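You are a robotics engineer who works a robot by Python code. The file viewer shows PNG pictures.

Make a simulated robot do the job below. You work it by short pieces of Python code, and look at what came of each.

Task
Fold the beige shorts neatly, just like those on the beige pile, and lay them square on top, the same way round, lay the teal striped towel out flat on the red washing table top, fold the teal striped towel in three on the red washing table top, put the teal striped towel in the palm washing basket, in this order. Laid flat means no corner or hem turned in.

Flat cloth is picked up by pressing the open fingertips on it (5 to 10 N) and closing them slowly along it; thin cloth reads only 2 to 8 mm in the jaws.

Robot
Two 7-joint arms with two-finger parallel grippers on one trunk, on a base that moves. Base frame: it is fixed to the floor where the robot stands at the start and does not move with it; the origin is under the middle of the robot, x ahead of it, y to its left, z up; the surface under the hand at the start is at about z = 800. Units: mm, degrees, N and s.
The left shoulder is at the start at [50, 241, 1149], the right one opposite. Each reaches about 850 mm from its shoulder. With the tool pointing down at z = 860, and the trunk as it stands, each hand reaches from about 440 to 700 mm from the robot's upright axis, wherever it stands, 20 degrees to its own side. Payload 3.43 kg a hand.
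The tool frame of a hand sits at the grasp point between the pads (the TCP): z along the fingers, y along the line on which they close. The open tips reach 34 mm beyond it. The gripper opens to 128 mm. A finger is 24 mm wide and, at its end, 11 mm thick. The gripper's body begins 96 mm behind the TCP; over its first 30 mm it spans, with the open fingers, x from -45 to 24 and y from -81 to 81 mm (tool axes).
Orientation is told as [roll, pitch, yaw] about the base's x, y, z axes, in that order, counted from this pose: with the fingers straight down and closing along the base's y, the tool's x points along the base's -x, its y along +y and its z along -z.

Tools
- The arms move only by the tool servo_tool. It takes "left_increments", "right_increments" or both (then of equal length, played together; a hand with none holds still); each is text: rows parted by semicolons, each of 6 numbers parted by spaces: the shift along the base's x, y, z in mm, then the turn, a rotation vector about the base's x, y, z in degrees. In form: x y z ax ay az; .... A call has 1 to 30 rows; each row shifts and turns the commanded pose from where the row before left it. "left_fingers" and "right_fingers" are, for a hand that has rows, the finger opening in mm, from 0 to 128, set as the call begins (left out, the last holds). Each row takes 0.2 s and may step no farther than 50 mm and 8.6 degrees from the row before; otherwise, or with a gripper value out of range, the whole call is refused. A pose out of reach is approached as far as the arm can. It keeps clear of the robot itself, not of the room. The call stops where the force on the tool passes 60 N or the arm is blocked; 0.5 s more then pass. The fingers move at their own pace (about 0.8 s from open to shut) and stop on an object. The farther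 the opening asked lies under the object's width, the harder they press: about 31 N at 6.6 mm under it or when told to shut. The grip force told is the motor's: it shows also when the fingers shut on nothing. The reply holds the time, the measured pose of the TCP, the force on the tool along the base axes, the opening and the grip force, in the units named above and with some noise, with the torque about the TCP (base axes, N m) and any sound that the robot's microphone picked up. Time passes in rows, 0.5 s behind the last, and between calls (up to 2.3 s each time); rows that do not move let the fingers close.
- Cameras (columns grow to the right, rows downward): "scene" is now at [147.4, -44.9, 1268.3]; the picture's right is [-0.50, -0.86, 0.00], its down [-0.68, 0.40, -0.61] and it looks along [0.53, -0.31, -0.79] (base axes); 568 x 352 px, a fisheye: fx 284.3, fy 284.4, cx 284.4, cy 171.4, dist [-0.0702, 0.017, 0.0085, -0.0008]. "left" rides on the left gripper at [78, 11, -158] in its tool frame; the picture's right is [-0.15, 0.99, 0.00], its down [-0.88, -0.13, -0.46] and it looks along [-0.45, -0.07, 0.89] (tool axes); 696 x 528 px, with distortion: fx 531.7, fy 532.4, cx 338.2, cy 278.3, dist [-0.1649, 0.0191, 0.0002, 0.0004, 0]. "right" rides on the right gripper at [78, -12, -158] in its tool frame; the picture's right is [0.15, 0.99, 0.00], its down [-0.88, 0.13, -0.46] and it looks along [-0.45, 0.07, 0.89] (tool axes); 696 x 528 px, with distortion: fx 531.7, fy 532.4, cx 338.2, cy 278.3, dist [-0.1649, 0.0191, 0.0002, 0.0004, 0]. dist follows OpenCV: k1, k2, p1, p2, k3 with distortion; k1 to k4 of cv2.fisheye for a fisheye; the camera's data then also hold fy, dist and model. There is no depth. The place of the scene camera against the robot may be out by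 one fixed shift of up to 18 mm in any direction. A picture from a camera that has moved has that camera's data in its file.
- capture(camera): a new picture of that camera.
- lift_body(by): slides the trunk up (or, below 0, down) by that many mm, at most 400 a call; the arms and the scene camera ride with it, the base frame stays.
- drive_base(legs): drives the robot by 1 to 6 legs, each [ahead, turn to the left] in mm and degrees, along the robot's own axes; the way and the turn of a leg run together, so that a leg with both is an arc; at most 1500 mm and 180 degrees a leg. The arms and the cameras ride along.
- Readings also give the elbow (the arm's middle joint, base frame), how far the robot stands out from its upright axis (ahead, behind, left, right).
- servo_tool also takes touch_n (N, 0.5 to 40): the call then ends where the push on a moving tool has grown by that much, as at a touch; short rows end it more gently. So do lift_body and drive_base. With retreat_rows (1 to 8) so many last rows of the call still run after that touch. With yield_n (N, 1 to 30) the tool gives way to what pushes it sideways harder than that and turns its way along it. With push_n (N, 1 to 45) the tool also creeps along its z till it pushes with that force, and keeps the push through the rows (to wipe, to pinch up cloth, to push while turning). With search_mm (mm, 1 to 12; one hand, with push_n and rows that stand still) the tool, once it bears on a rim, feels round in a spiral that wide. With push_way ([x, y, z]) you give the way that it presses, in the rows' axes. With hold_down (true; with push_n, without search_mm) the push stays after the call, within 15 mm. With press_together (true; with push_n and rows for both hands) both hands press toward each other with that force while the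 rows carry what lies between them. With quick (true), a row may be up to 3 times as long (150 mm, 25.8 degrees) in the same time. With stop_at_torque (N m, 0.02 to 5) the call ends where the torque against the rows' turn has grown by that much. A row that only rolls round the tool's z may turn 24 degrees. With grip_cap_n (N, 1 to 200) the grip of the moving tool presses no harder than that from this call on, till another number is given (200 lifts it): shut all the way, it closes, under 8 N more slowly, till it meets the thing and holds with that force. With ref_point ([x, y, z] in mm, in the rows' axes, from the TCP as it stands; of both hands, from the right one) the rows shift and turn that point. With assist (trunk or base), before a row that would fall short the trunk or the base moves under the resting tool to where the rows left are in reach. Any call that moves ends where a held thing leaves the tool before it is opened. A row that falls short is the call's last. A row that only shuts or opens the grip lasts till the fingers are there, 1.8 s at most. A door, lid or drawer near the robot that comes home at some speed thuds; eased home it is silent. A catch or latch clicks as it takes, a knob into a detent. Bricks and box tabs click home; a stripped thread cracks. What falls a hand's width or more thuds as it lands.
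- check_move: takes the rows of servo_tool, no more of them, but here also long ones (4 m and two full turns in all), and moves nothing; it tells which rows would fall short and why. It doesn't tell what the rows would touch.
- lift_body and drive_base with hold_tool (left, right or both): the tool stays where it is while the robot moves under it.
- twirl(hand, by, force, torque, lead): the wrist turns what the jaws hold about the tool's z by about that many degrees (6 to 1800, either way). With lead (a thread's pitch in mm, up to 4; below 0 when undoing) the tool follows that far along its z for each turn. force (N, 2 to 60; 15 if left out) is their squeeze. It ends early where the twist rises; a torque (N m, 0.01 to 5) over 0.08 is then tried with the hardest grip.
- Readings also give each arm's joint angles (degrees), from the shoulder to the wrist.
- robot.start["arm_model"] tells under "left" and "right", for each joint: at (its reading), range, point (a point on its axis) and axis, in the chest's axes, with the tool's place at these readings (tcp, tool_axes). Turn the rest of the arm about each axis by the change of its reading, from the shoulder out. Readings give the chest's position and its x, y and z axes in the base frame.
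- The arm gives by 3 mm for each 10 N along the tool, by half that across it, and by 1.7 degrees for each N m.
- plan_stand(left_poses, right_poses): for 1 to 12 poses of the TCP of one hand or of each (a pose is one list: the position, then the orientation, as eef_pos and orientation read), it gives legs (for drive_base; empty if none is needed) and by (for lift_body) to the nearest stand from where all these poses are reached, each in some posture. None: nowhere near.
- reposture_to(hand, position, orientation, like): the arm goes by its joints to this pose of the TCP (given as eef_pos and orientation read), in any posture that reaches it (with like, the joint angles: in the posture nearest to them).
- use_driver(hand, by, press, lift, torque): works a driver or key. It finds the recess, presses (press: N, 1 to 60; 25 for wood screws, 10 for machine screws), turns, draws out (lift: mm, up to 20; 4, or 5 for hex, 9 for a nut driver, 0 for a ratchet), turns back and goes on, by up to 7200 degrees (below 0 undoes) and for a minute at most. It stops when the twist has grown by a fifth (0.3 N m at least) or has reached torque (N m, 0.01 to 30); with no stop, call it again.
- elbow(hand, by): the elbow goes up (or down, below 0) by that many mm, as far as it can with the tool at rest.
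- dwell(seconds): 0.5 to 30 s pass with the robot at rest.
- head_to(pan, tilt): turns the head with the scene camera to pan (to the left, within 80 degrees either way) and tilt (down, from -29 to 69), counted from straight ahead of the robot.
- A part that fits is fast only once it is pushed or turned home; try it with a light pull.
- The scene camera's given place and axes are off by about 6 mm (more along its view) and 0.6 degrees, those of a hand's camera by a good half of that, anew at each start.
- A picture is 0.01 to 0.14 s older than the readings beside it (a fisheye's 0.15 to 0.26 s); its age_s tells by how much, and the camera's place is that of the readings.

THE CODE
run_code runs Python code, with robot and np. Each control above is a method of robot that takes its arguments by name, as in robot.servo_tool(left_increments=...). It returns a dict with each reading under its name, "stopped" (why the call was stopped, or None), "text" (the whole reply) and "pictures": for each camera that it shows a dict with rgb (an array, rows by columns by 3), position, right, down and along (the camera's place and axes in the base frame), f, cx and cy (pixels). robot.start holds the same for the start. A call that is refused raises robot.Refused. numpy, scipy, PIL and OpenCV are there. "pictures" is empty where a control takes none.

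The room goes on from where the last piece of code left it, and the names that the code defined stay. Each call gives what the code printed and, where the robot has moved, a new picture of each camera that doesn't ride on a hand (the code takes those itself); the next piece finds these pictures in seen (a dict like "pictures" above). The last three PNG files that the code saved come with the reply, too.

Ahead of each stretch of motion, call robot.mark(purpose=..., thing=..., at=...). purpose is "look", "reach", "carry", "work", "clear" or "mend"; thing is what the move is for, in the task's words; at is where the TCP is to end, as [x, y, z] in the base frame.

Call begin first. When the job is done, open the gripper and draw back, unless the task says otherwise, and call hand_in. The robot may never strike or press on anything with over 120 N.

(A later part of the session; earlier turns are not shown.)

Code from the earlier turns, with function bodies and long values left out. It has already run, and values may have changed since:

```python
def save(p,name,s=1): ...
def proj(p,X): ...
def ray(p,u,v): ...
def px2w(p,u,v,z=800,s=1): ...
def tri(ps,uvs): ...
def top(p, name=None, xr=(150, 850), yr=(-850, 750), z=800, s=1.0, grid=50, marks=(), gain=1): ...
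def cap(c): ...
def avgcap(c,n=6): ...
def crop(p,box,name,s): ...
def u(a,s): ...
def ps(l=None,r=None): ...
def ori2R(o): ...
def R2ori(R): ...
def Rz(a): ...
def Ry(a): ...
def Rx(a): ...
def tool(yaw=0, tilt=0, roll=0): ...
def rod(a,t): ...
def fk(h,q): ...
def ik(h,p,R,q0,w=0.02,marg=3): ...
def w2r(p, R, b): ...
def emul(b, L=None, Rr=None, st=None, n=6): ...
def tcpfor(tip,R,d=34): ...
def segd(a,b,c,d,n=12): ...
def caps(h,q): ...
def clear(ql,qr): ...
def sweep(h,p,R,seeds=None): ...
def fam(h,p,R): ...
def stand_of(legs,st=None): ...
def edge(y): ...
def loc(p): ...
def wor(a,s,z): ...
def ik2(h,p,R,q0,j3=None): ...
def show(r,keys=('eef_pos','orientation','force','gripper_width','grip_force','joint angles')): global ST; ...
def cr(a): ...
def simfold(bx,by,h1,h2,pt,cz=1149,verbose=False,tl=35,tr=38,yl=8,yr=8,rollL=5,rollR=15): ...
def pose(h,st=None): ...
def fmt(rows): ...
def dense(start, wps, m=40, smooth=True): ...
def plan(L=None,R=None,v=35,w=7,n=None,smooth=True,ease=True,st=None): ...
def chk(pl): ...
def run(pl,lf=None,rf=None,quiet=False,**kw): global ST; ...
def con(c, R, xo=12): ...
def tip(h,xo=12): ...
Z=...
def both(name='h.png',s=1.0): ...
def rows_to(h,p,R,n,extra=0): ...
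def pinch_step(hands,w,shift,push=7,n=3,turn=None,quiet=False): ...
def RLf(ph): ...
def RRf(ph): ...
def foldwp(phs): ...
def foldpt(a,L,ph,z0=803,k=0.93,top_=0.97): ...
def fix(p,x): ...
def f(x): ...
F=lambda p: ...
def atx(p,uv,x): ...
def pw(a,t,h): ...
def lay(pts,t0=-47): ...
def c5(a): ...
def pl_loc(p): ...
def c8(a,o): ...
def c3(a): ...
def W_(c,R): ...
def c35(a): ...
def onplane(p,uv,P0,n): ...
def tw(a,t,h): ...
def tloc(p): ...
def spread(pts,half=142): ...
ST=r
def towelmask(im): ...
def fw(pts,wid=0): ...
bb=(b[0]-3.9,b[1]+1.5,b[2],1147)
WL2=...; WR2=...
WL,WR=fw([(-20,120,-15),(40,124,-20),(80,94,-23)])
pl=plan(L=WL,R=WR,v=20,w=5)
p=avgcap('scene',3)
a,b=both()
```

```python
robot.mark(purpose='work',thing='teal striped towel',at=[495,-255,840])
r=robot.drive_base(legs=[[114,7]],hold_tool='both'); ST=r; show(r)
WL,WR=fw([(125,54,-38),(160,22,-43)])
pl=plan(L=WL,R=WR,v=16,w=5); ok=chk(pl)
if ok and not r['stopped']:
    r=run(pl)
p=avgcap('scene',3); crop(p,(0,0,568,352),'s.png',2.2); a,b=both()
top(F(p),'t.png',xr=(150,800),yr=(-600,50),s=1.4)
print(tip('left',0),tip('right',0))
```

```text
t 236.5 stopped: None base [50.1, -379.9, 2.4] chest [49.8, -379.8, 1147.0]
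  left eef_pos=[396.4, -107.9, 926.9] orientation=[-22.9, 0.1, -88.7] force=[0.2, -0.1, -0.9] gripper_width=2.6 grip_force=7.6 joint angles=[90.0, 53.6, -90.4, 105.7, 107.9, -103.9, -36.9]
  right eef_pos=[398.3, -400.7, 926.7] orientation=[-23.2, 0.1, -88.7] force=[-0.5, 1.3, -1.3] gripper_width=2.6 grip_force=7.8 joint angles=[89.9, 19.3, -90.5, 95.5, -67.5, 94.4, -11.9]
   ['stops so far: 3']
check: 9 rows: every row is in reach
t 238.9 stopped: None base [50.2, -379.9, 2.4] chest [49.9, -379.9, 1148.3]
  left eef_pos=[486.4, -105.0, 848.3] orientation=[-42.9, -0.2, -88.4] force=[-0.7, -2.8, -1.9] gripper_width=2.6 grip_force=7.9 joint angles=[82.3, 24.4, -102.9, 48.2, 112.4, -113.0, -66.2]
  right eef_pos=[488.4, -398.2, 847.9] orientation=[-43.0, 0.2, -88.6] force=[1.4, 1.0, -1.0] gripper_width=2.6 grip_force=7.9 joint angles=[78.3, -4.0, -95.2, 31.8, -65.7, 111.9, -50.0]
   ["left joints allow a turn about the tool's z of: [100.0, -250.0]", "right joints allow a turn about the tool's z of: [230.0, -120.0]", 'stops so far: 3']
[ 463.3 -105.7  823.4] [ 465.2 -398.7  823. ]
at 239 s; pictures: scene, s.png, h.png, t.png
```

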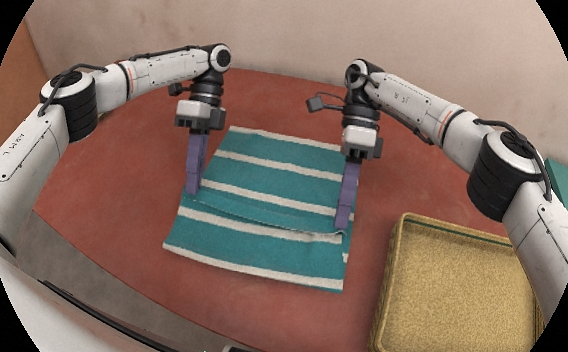

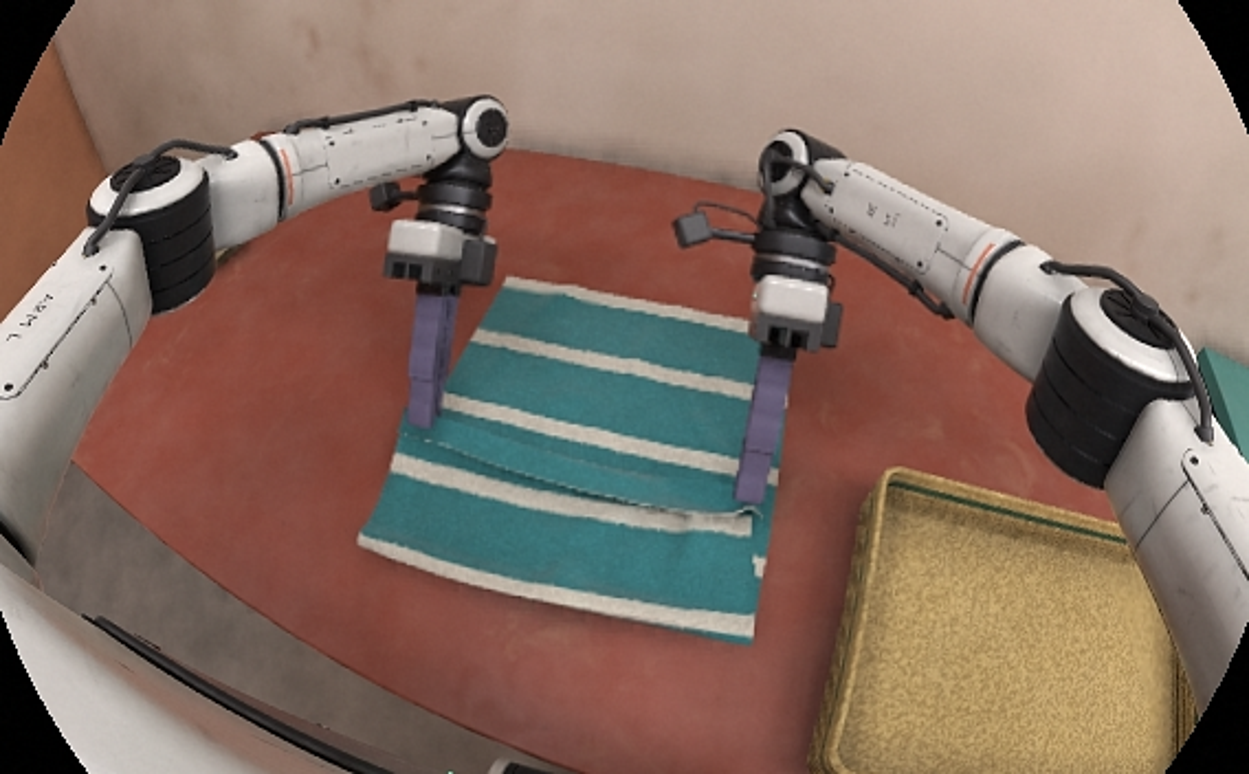

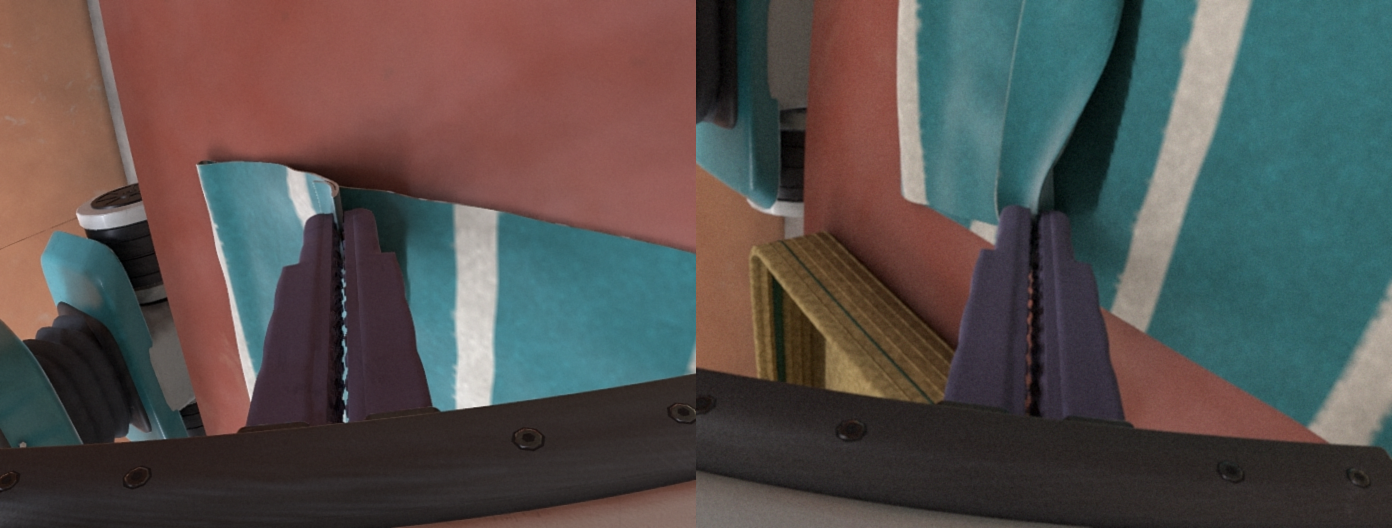

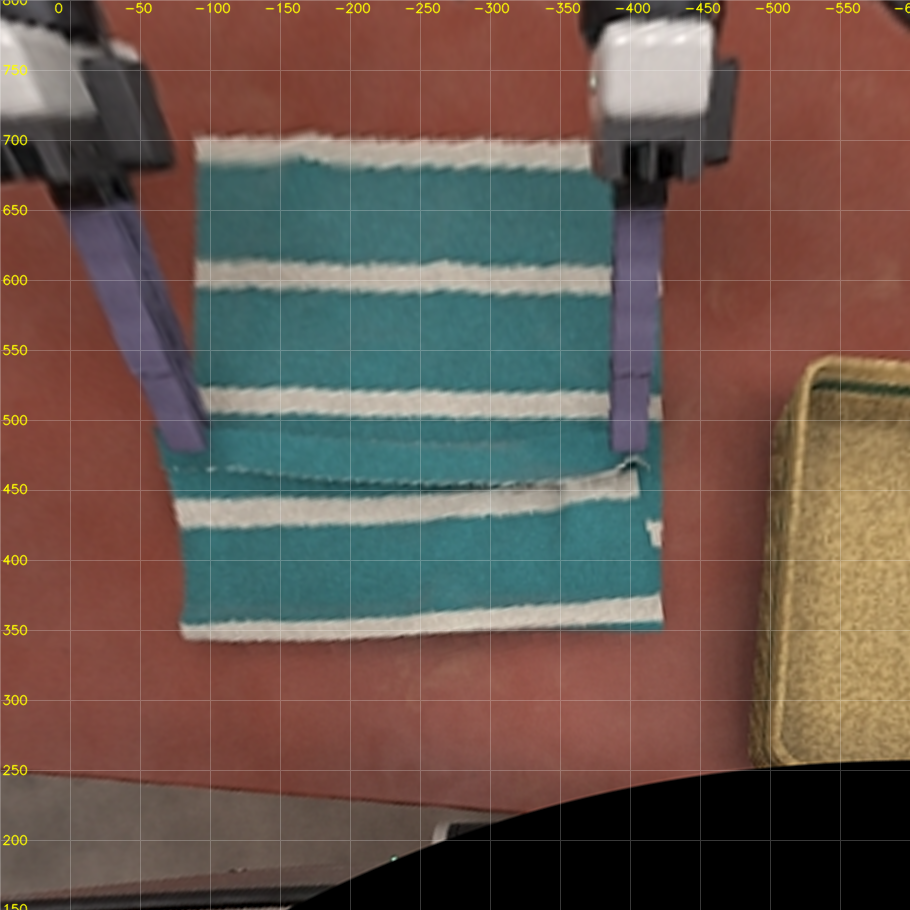

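```python
R=tool(-90.5,0,-43)
pl=plan(L=[W_([474,-118,821],R)],R=[W_([459,-413,821],R)],v=6,w=3); ok=chk(pl)
r=run(pl)
p=avgcap('scene',3); a,b=both()
top(F(p),'t.png',xr=(250,800),yr=(-550,0),s=1.8)
print(tip('left',0),tip('right',0))
```

```text
check: 4 rows: every row is in reach
t 240.3 stopped: None base [50.2, -379.9, 2.4] chest [49.9, -380.2, 1148.3]
  left eef_pos=[497.6, -119.1, 846.3] orientation=[-42.9, 0.2, -90.6] force=[-1.3, -0.2, -0.7] gripper_width=2.6 grip_force=7.9 joint angles=[81.8, 19.4, -103.1, 42.3, 111.0, -114.2, -69.1]
  right eef_pos=[482.9, -412.9, 846.5] orientation=[-43.0, 0.1, -90.3] force=[1.5, 0.6, -0.8] gripper_width=2.6 grip_force=8.0 joint angles=[78.2, 1.9, -94.4, 40.7, -64.8, 109.8, -45.4]
   ["left joints allow a turn about the tool's z of: [100.0, -250.0]", "right joints allow a turn about the tool's z of: [220.0, -130.0]", 'stops so far: 3']
[ 474.5 -118.8  821.4] [ 459.7 -412.7  821.6]
at 240 s; pictures: scene, h.png, t.png
```

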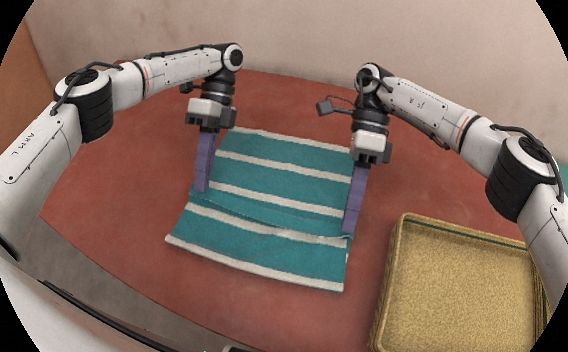

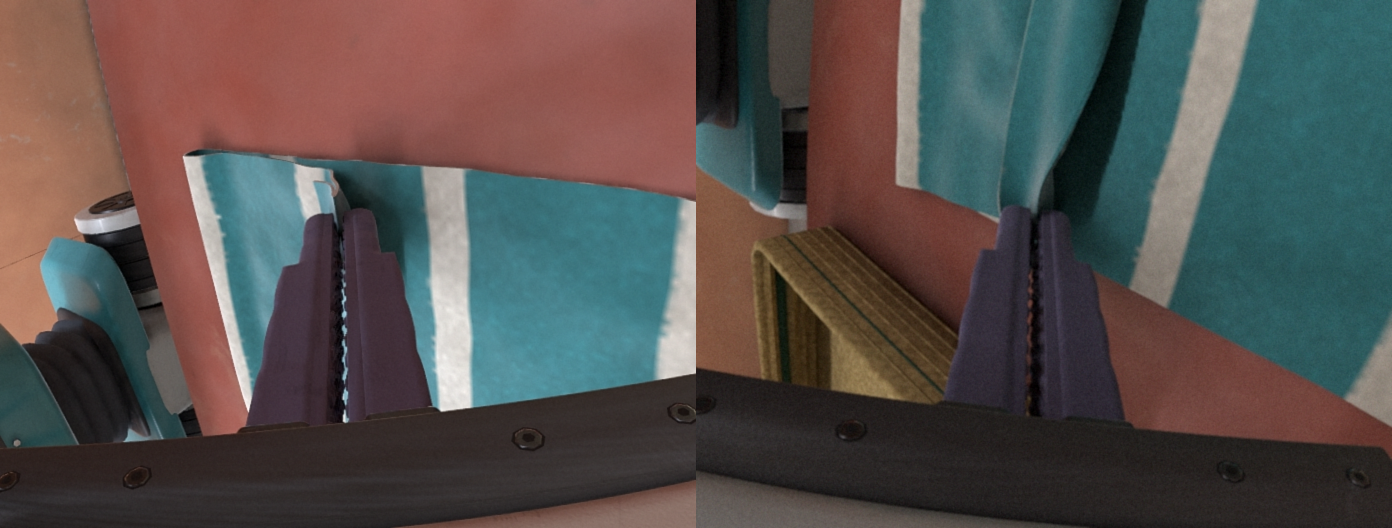

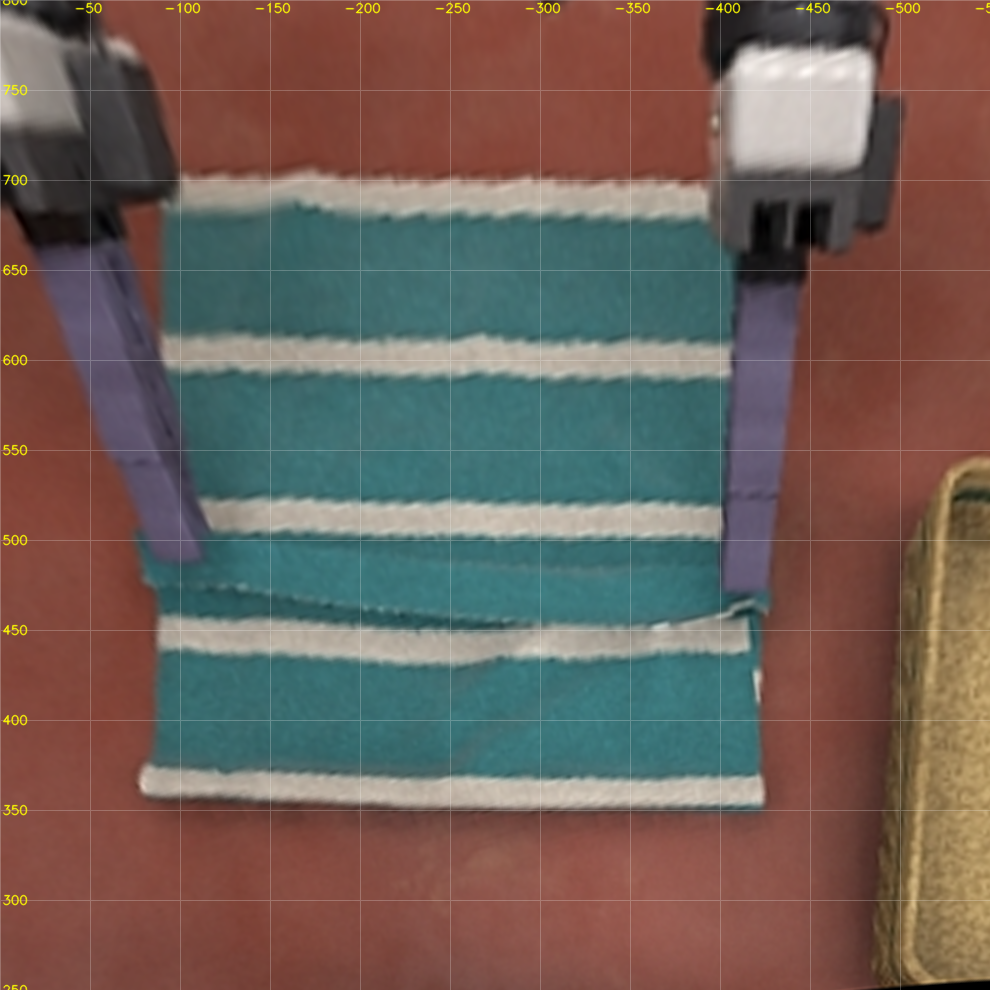

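```python
robot.mark(purpose='clear',thing='teal striped towel',at=[560,-262,900])
a0=tip('left',0); b0=tip('right',0)
def pp(lst): 
    return [W_(a0+[dx,0,dz],tool(-90.5,0,ro)) for dx,dz,ro in lst],[W_(b0+[dx,0,dz],tool(-90.5,0,ro)) for dx,dz,ro in lst]
WL,WR=pp([(20,1,-37),(50,10,-28),(85,50,-14)])
pl=plan(L=WL,R=WR,v=14,w=4)
pl={h:np.vstack([Z(3),v]) for h,v in pl.items()}
if chk(pl):
    r=run(pl,lf=24,rf=24)
p=avgcap('scene',3); a,b=both()
crop(p,(0,0,568,352),'s.png',2.2)
top(F(p),'t.png',xr=(250,800),yr=(-550,0),s=1.8)
print(tip('left',0),tip('right',0))
```

```text
check: 12 rows: every row is in reach
t 244.0 stopped: None base [50.2, -379.9, 2.4] chest [49.9, -379.8, 1147.1]
  left eef_pos=[567.7, -118.4, 904.6] orientation=[-14.5, 0.0, -90.7] force=[0.1, 0.3, -1.6] gripper_width=23.7 grip_force=0.1 joint angles=[93.8, 30.6, -100.1, 64.3, 103.7, -96.6, -60.1]
  right eef_pos=[552.4, -412.8, 904.3] orientation=[-14.1, -0.3, -90.7] force=[0.4, 0.4, 0.4] gripper_width=23.7 grip_force=0.0 joint angles=[90.8, 11.0, -94.2, 63.2, -76.1, 95.0, -34.5]
   ["left joints allow a turn about the tool's z of: [110.0, -240.0]", "right joints allow a turn about the tool's z of: [210.0, -130.0]", 'stops so far: 3']
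[ 559.2 -118.3  871.7] [ 544.1 -412.9  871.3]
at 244 s; pictures: scene, h.png, s.png, t.png
```

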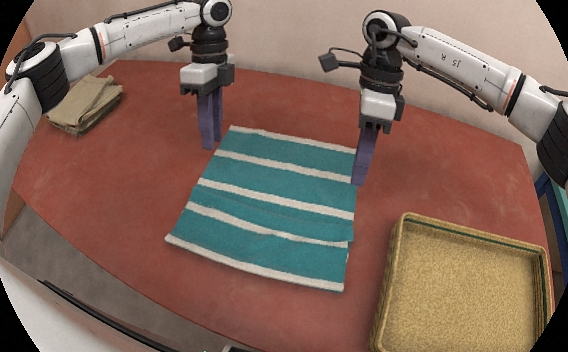

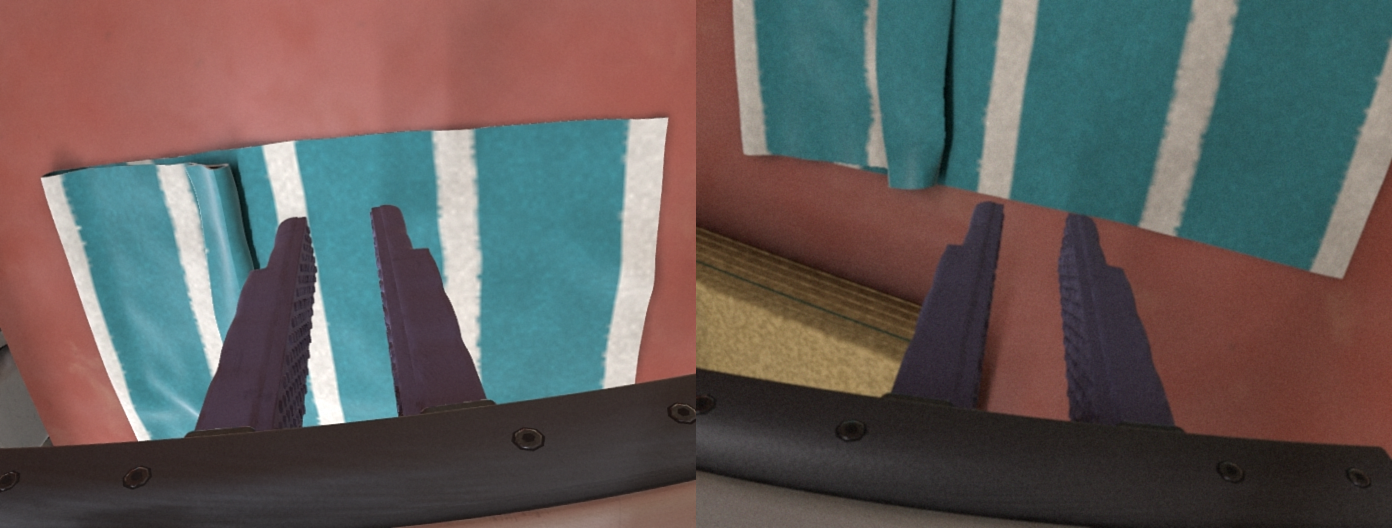

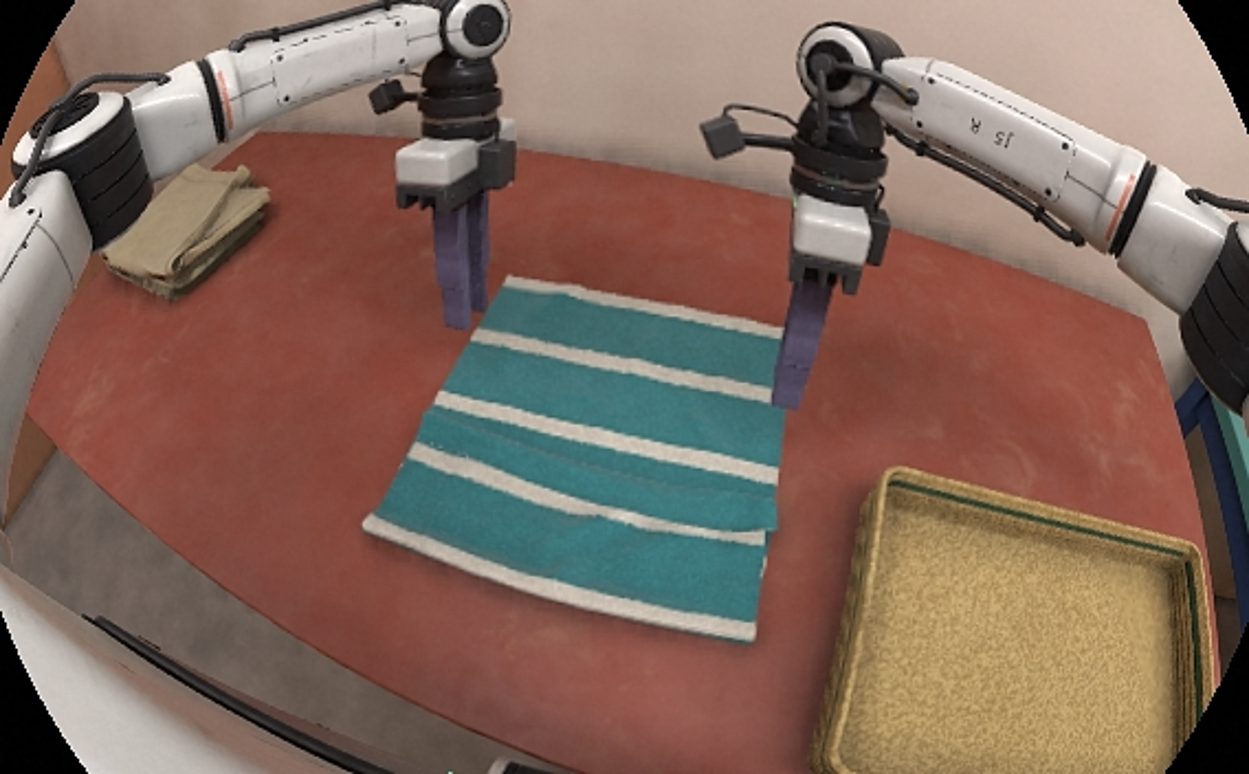

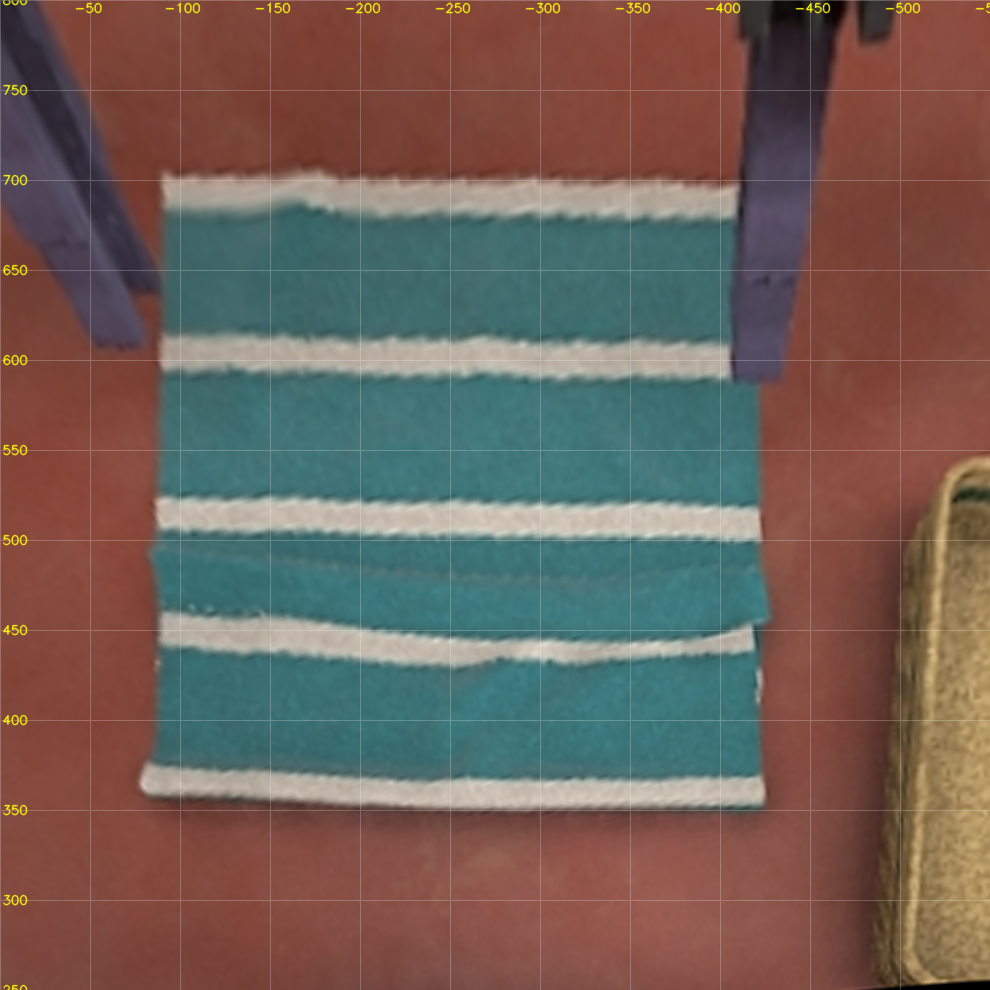

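```python
a=avgcap('left',5); b=avgcap('right',5); p=avgcap('scene',6); PF=F(p)
crop(a,(20,130,320,300),'a.png',4); crop(b,(20,90,320,230),'b.png',4); crop(p,(150,160,380,300),'c.png',5)
print(a['position'],b['position'],PF['position'])
```

```text
[ 618.8  -42.2 1055.5] [ 581.1 -333.5 1059.9] [ 205.75390027 -358.41769427 1268.72590106]
at 244 s; pictures: a.png, b.png, c.png
```

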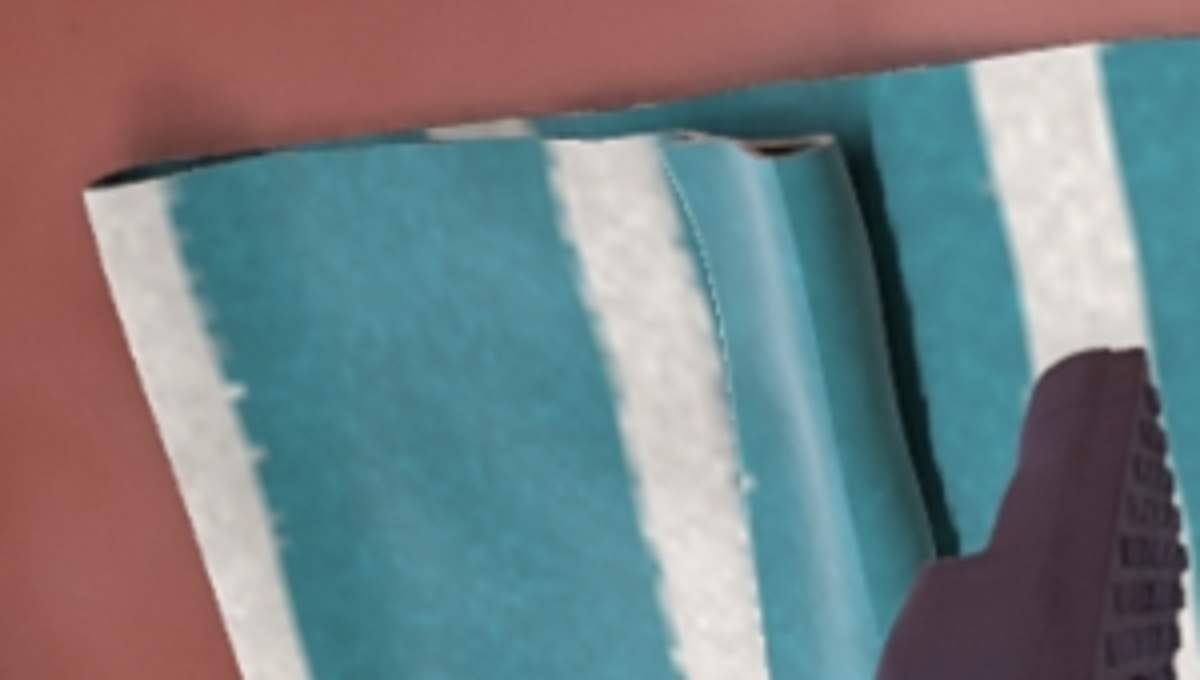

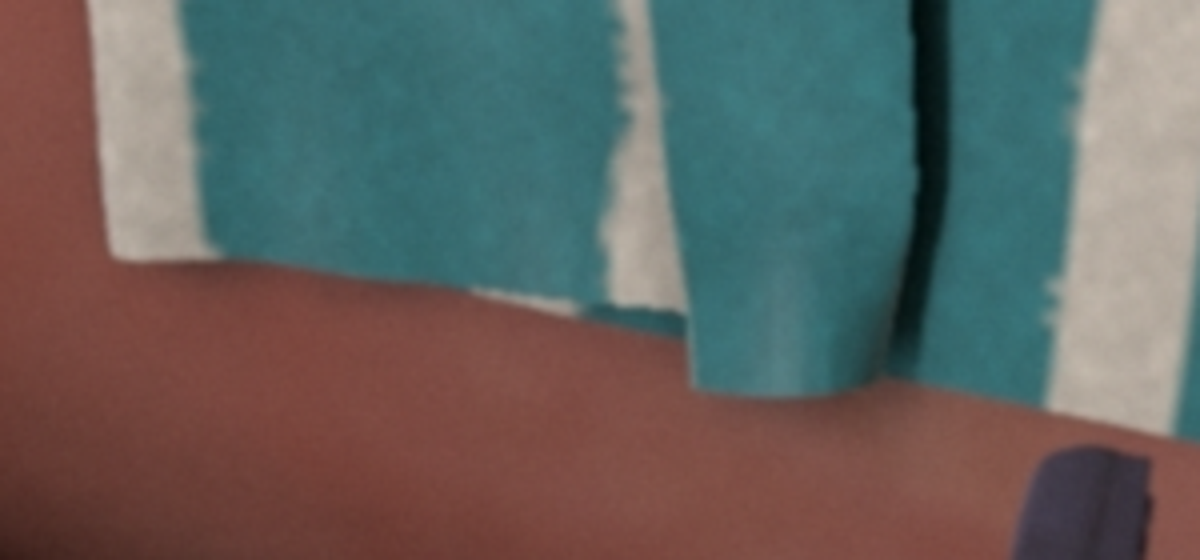

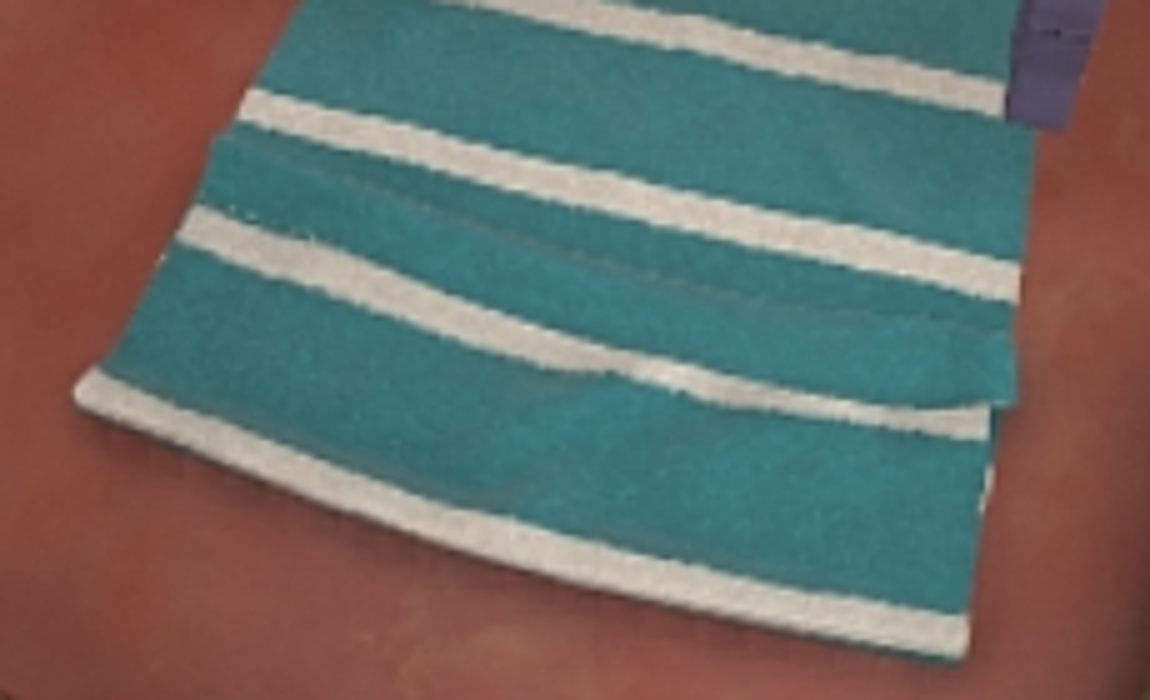

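```python
def sc(u,v,o,s): return (o[0]+(u+.5)/s-.5,o[1]+(v+.5)/s-.5)
A=lambda u,v: sc(u,v,(20,130),4); B=lambda u,v: sc(u,v,(20,90),4); C=lambda u,v: sc(u,v,(150,160),5)
print('L stripe3 near edge',tri([a,PF],[A(970,62),C(238,120)]))
print('L hem corner',tri([a,PF],[A(665,140),C(192,203)]))
print('L stripe6 near',tri([a,PF],[A(548,141),C(176,240)]))
print('L fold corner',tri([a,PF],[A(800,150),C(218,135)]),tri([a,PF],[A(833,138),C(218,135)]))
print('L crease stripe far edge',tri([a,PF],[A(165,181),C(95,368)]))
print('R stripe3 near edge',tri([b,PF],[B(1046,408),C(1018,303)]))
print('R hem corner',tri([b,PF],[B(692,387),C(1017,403)]))
print('R fold corner',tri([b,PF],[B(860,388),C(1013,335)]),tri([b,PF],[B(885,375),C(1013,335)]))
print('R stripe6 near',tri([b,PF],[B(608,304),C(987,441)]))
print('R crease stripe far',tri([b,PF],[B(218,258),C(968,618)]))
top(a,'a.png',xr=(320,730),yr=(-300,-50),s=2.2,grid=25); top(b,'b.png',xr=(320,730),yr=(-460,-210),s=2.2,grid=25,gain=1.3)
```

```text
L stripe3 near edge (array([503. , -94.6, 805.8]), [2.0, 2.0])
L hem corner (array([456.7, -97.6, 809.8]), [4.0, 4.0])
L stripe6 near (array([438.2, -97. , 808.7]), [2.6, 2.6])
L fold corner (array([484. , -99.1, 821.4]), [2.8, 2.8]) (array([486.6, -98.1, 818.1]), [3.8, 3.8])
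L crease stripe far edge (array([371.9, -93.4, 814.2]), [2.9, 2.9])
R stripe3 near edge (array([ 497.8, -422.9,  804. ]), [0.7, 0.7])
R hem corner (array([ 450.3, -426.9,  812. ]), [0.8, 0.8])
R fold corner (array([ 476.3, -421.1,  815.7]), [0.7, 0.7]) (array([ 478.2, -420.8,  812. ]), [0.1, 0.1])
R stripe6 near (array([ 434.9, -418.9,  807.8]), [1.0, 1.0])
R crease stripe far (array([ 366.7, -423.6,  805.4]), [1.1, 1.1])
at 244 s; pictures: a.png, b.png
```

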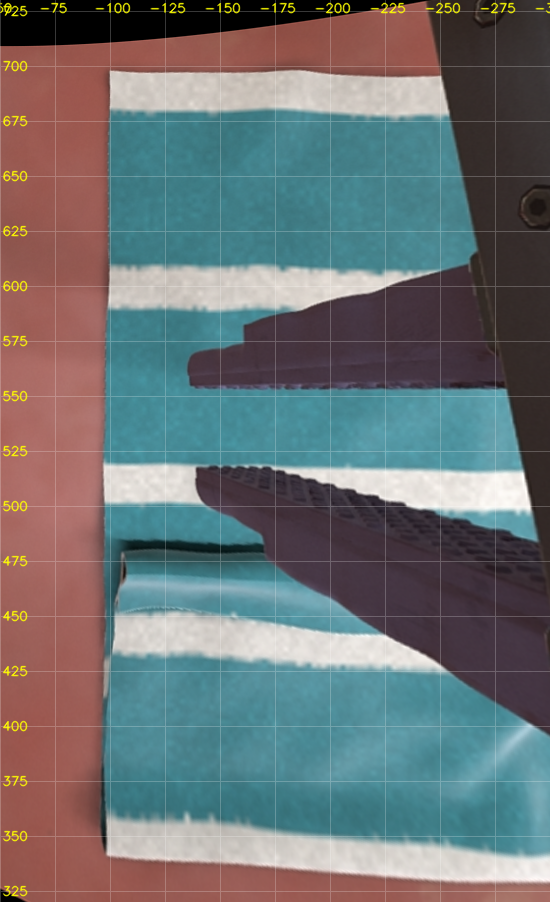

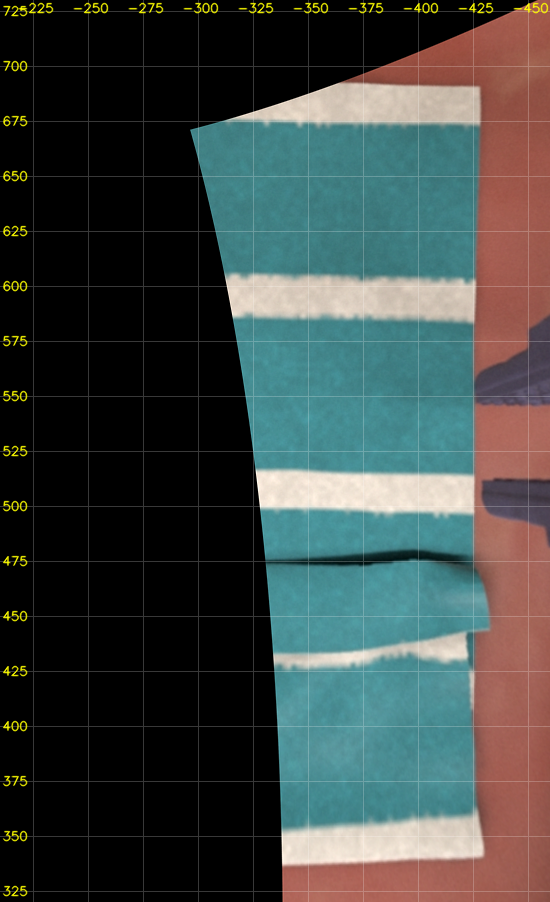

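```python
def nf(x,y,z,w=100,yaw=-90,ro=2):
    R=tool(yaw,0,ro); yy=R[:,1]*np.sign(R[0,1])
    return W_(np.array([x,y,z])+yy*w/2,R)
WL=[nf(455,-148,845),nf(442,-155,818),nf(442,-155,805.0)]
WR=[nf(440,-365,845),nf(425,-355,818),nf(425,-355,804.6)]
pl=plan(L=WL,R=WR,v=16,w=5)
robot.mark(purpose='mend',thing='teal striped towel',at=[485,-255,840])
if chk(pl):
    r=run(pl,lf=100,rf=100)
a,b=both(); p=avgcap('scene',3); crop(p,(130,120,400,310),'c.png',4)
print(tip('left',0),tip('right',0))
```

```text
check: 10 rows: every row is in reach
t 246.5 stopped: None base [50.2, -379.9, 2.4] chest [49.9, -379.7, 1146.4]
  left eef_pos=[490.7, -154.5, 839.9] orientation=[2.2, 0.0, -89.8] force=[0.1, 2.2, 0.9] gripper_width=100.1 grip_force=0.1 joint angles=[92.4, 45.6, -106.1, 106.0, 85.7, -74.6, -31.3]
  right eef_pos=[473.7, -354.5, 840.3] orientation=[2.2, -0.1, -90.2] force=[-0.7, -0.3, -0.9] gripper_width=99.6 grip_force=0.1 joint angles=[89.4, 11.0, -101.9, 93.3, -93.5, 77.9, -4.3]
   ["left joints allow a turn about the tool's z of: [140.0, -200.0]", "right joints allow a turn about the tool's z of: [180.0, -160.0]", 'stops so far: 3']
[ 492.  -154.5  805.9] [ 475.  -354.6  806.3]
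at 246 s; pictures: scene, h.png, c.png
```

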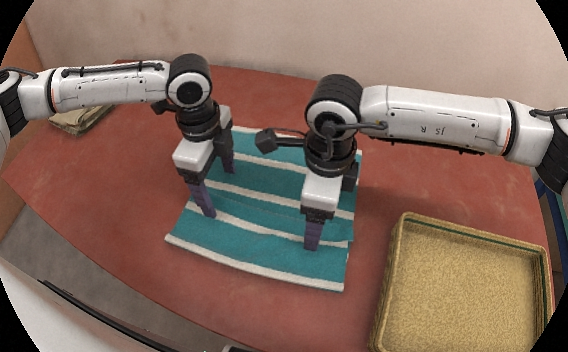

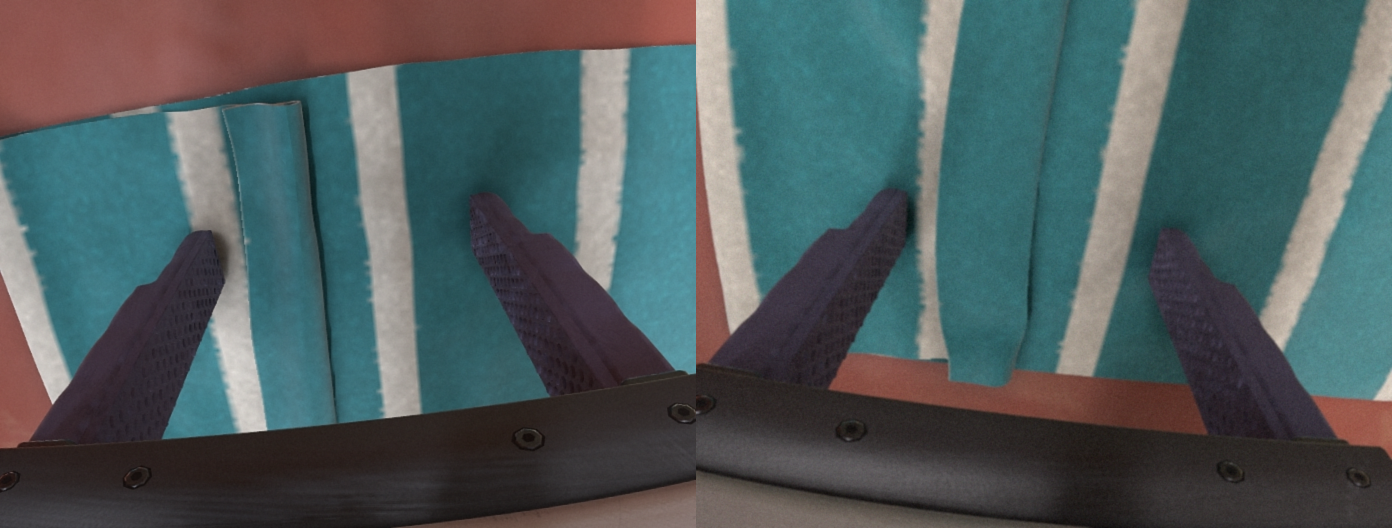

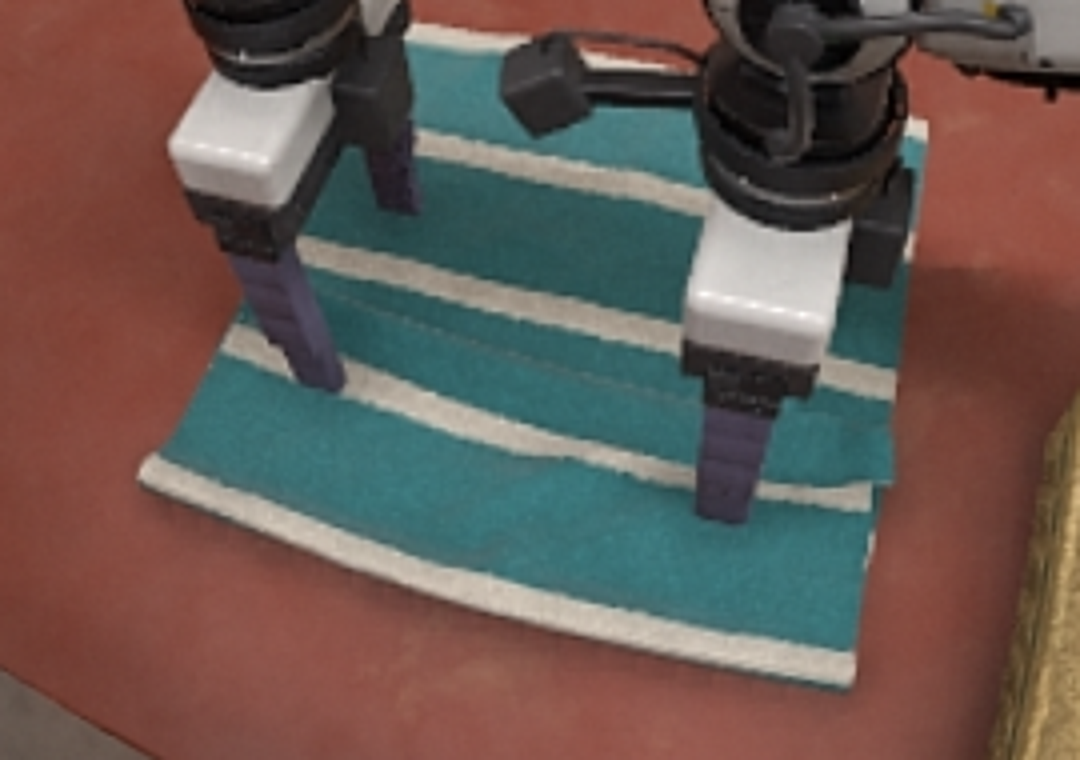

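```python
rows=np.zeros((5,6)); rows[:,0]=[5,8,8,8,7]
r=run({'left':rows,'right':rows*np.array([1.12,1,1,1,1,1])})
a,b=both(); p=avgcap('scene',3); crop(p,(130,120,400,310),'c.png',4)
print(tip('left',0),tip('right',0))
```

```text
t 248.0 stopped: None base [50.2, -379.9, 2.4] chest [49.8, -379.9, 1146.3]
  left eef_pos=[526.0, -155.3, 840.1] orientation=[2.1, 0.0, -89.9] force=[-1.2, 0.6, 0.5] gripper_width=100.1 grip_force=0.1 joint angles=[91.3, 41.6, -104.6, 97.0, 87.6, -75.1, -36.6]
  right eef_pos=[513.4, -354.6, 840.6] orientation=[2.1, 0.0, -90.2] force=[-0.8, 0.3, -0.3] gripper_width=99.6 grip_force=0.1 joint angles=[88.8, 9.5, -101.2, 84.1, -92.1, 78.1, -12.2]
   ["left joints allow a turn about the tool's z of: [130.0, -210.0]", "right joints allow a turn about the tool's z of: [180.0, -160.0]", 'stops so far: 3']
[ 527.2 -155.3  806.1] [ 514.6 -354.6  806.6]
at 248 s; pictures: scene, h.png, c.png
```

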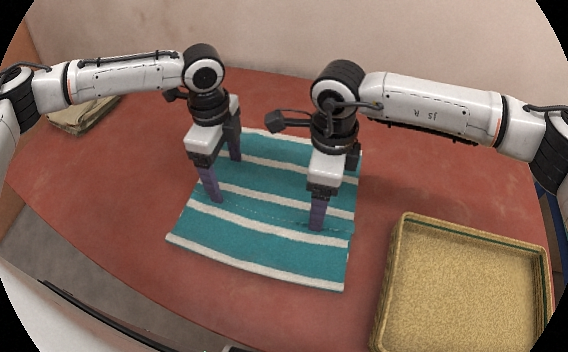

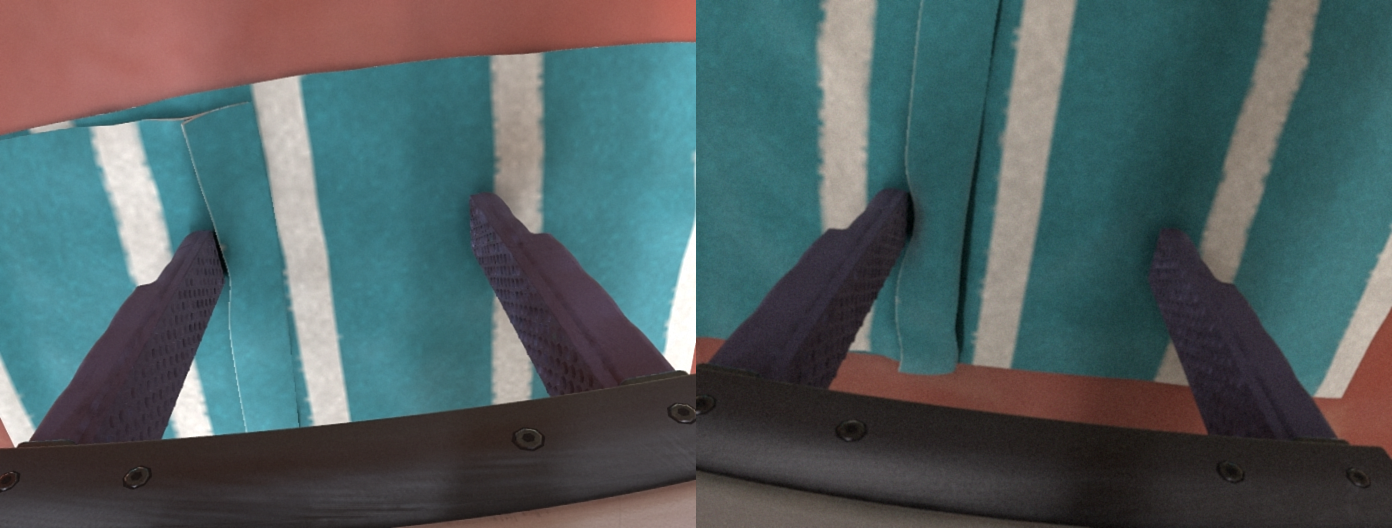

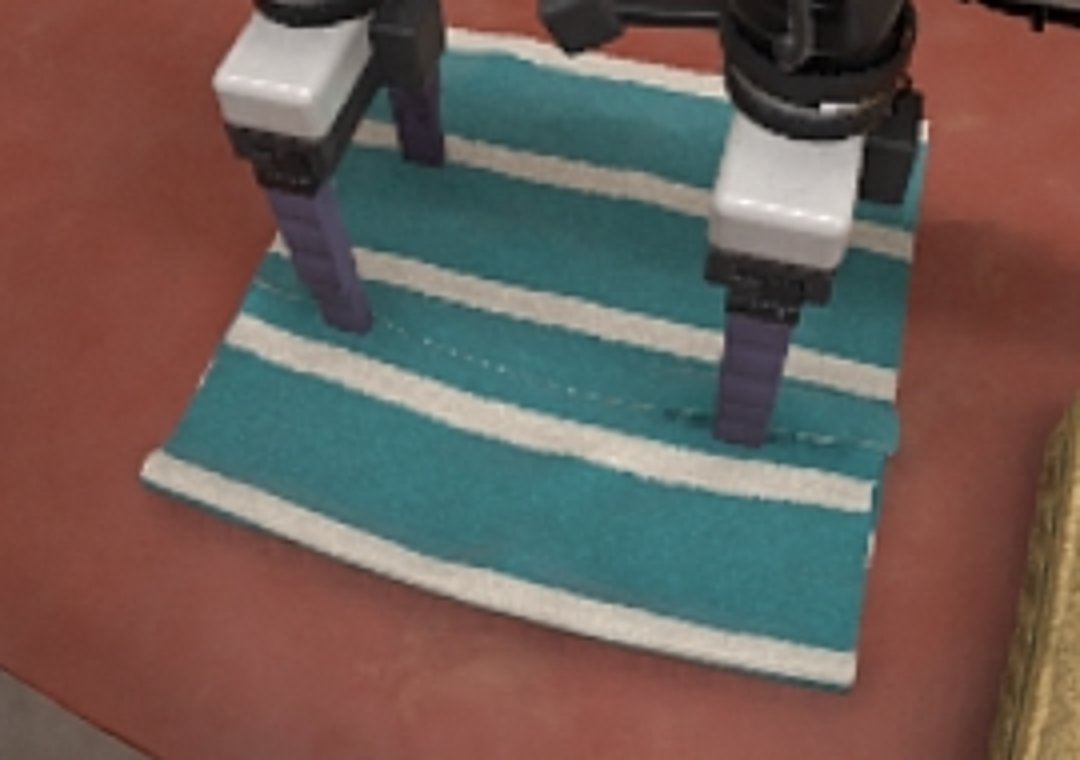

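```python
rows=np.zeros((6,6)); rows[:,0]=[5,7,8,10,10,8]; rows[:,2]=[2.5,3.5,2.5,0.5,0,1]
r=run({'left':rows,'right':rows*np.array([1.15,1,1,1,1,1])})
a,b=both(); p=avgcap('scene',3); crop(p,(130,120,400,310),'c.png',4)
print(tip('left',0),tip('right',0))
```

```text
t 249.7 stopped: None base [50.2, -379.9, 2.4] chest [49.9, -379.9, 1146.3]
  left eef_pos=[574.4, -154.8, 850.2] orientation=[2.1, 0.0, -89.8] force=[-0.4, 2.3, -0.3] gripper_width=100.1 grip_force=0.2 joint angles=[90.7, 35.8, -102.2, 83.9, 90.4, -76.9, -44.2]
  right eef_pos=[569.1, -354.8, 850.2] orientation=[2.1, 0.0, -90.2] force=[-0.7, -0.5, -0.1] gripper_width=99.6 grip_force=0.0 joint angles=[88.5, 5.7, -99.6, 69.0, -89.8, 79.6, -23.8]
   ["left joints allow a turn about the tool's z of: [120.0, -210.0]", "right joints allow a turn about the tool's z of: [190.0, -140.0]", 'stops so far: 3']
[ 575.6 -154.8  816.2] [ 570.3 -354.8  816.2]
at 250 s; pictures: scene, h.png, c.png
```

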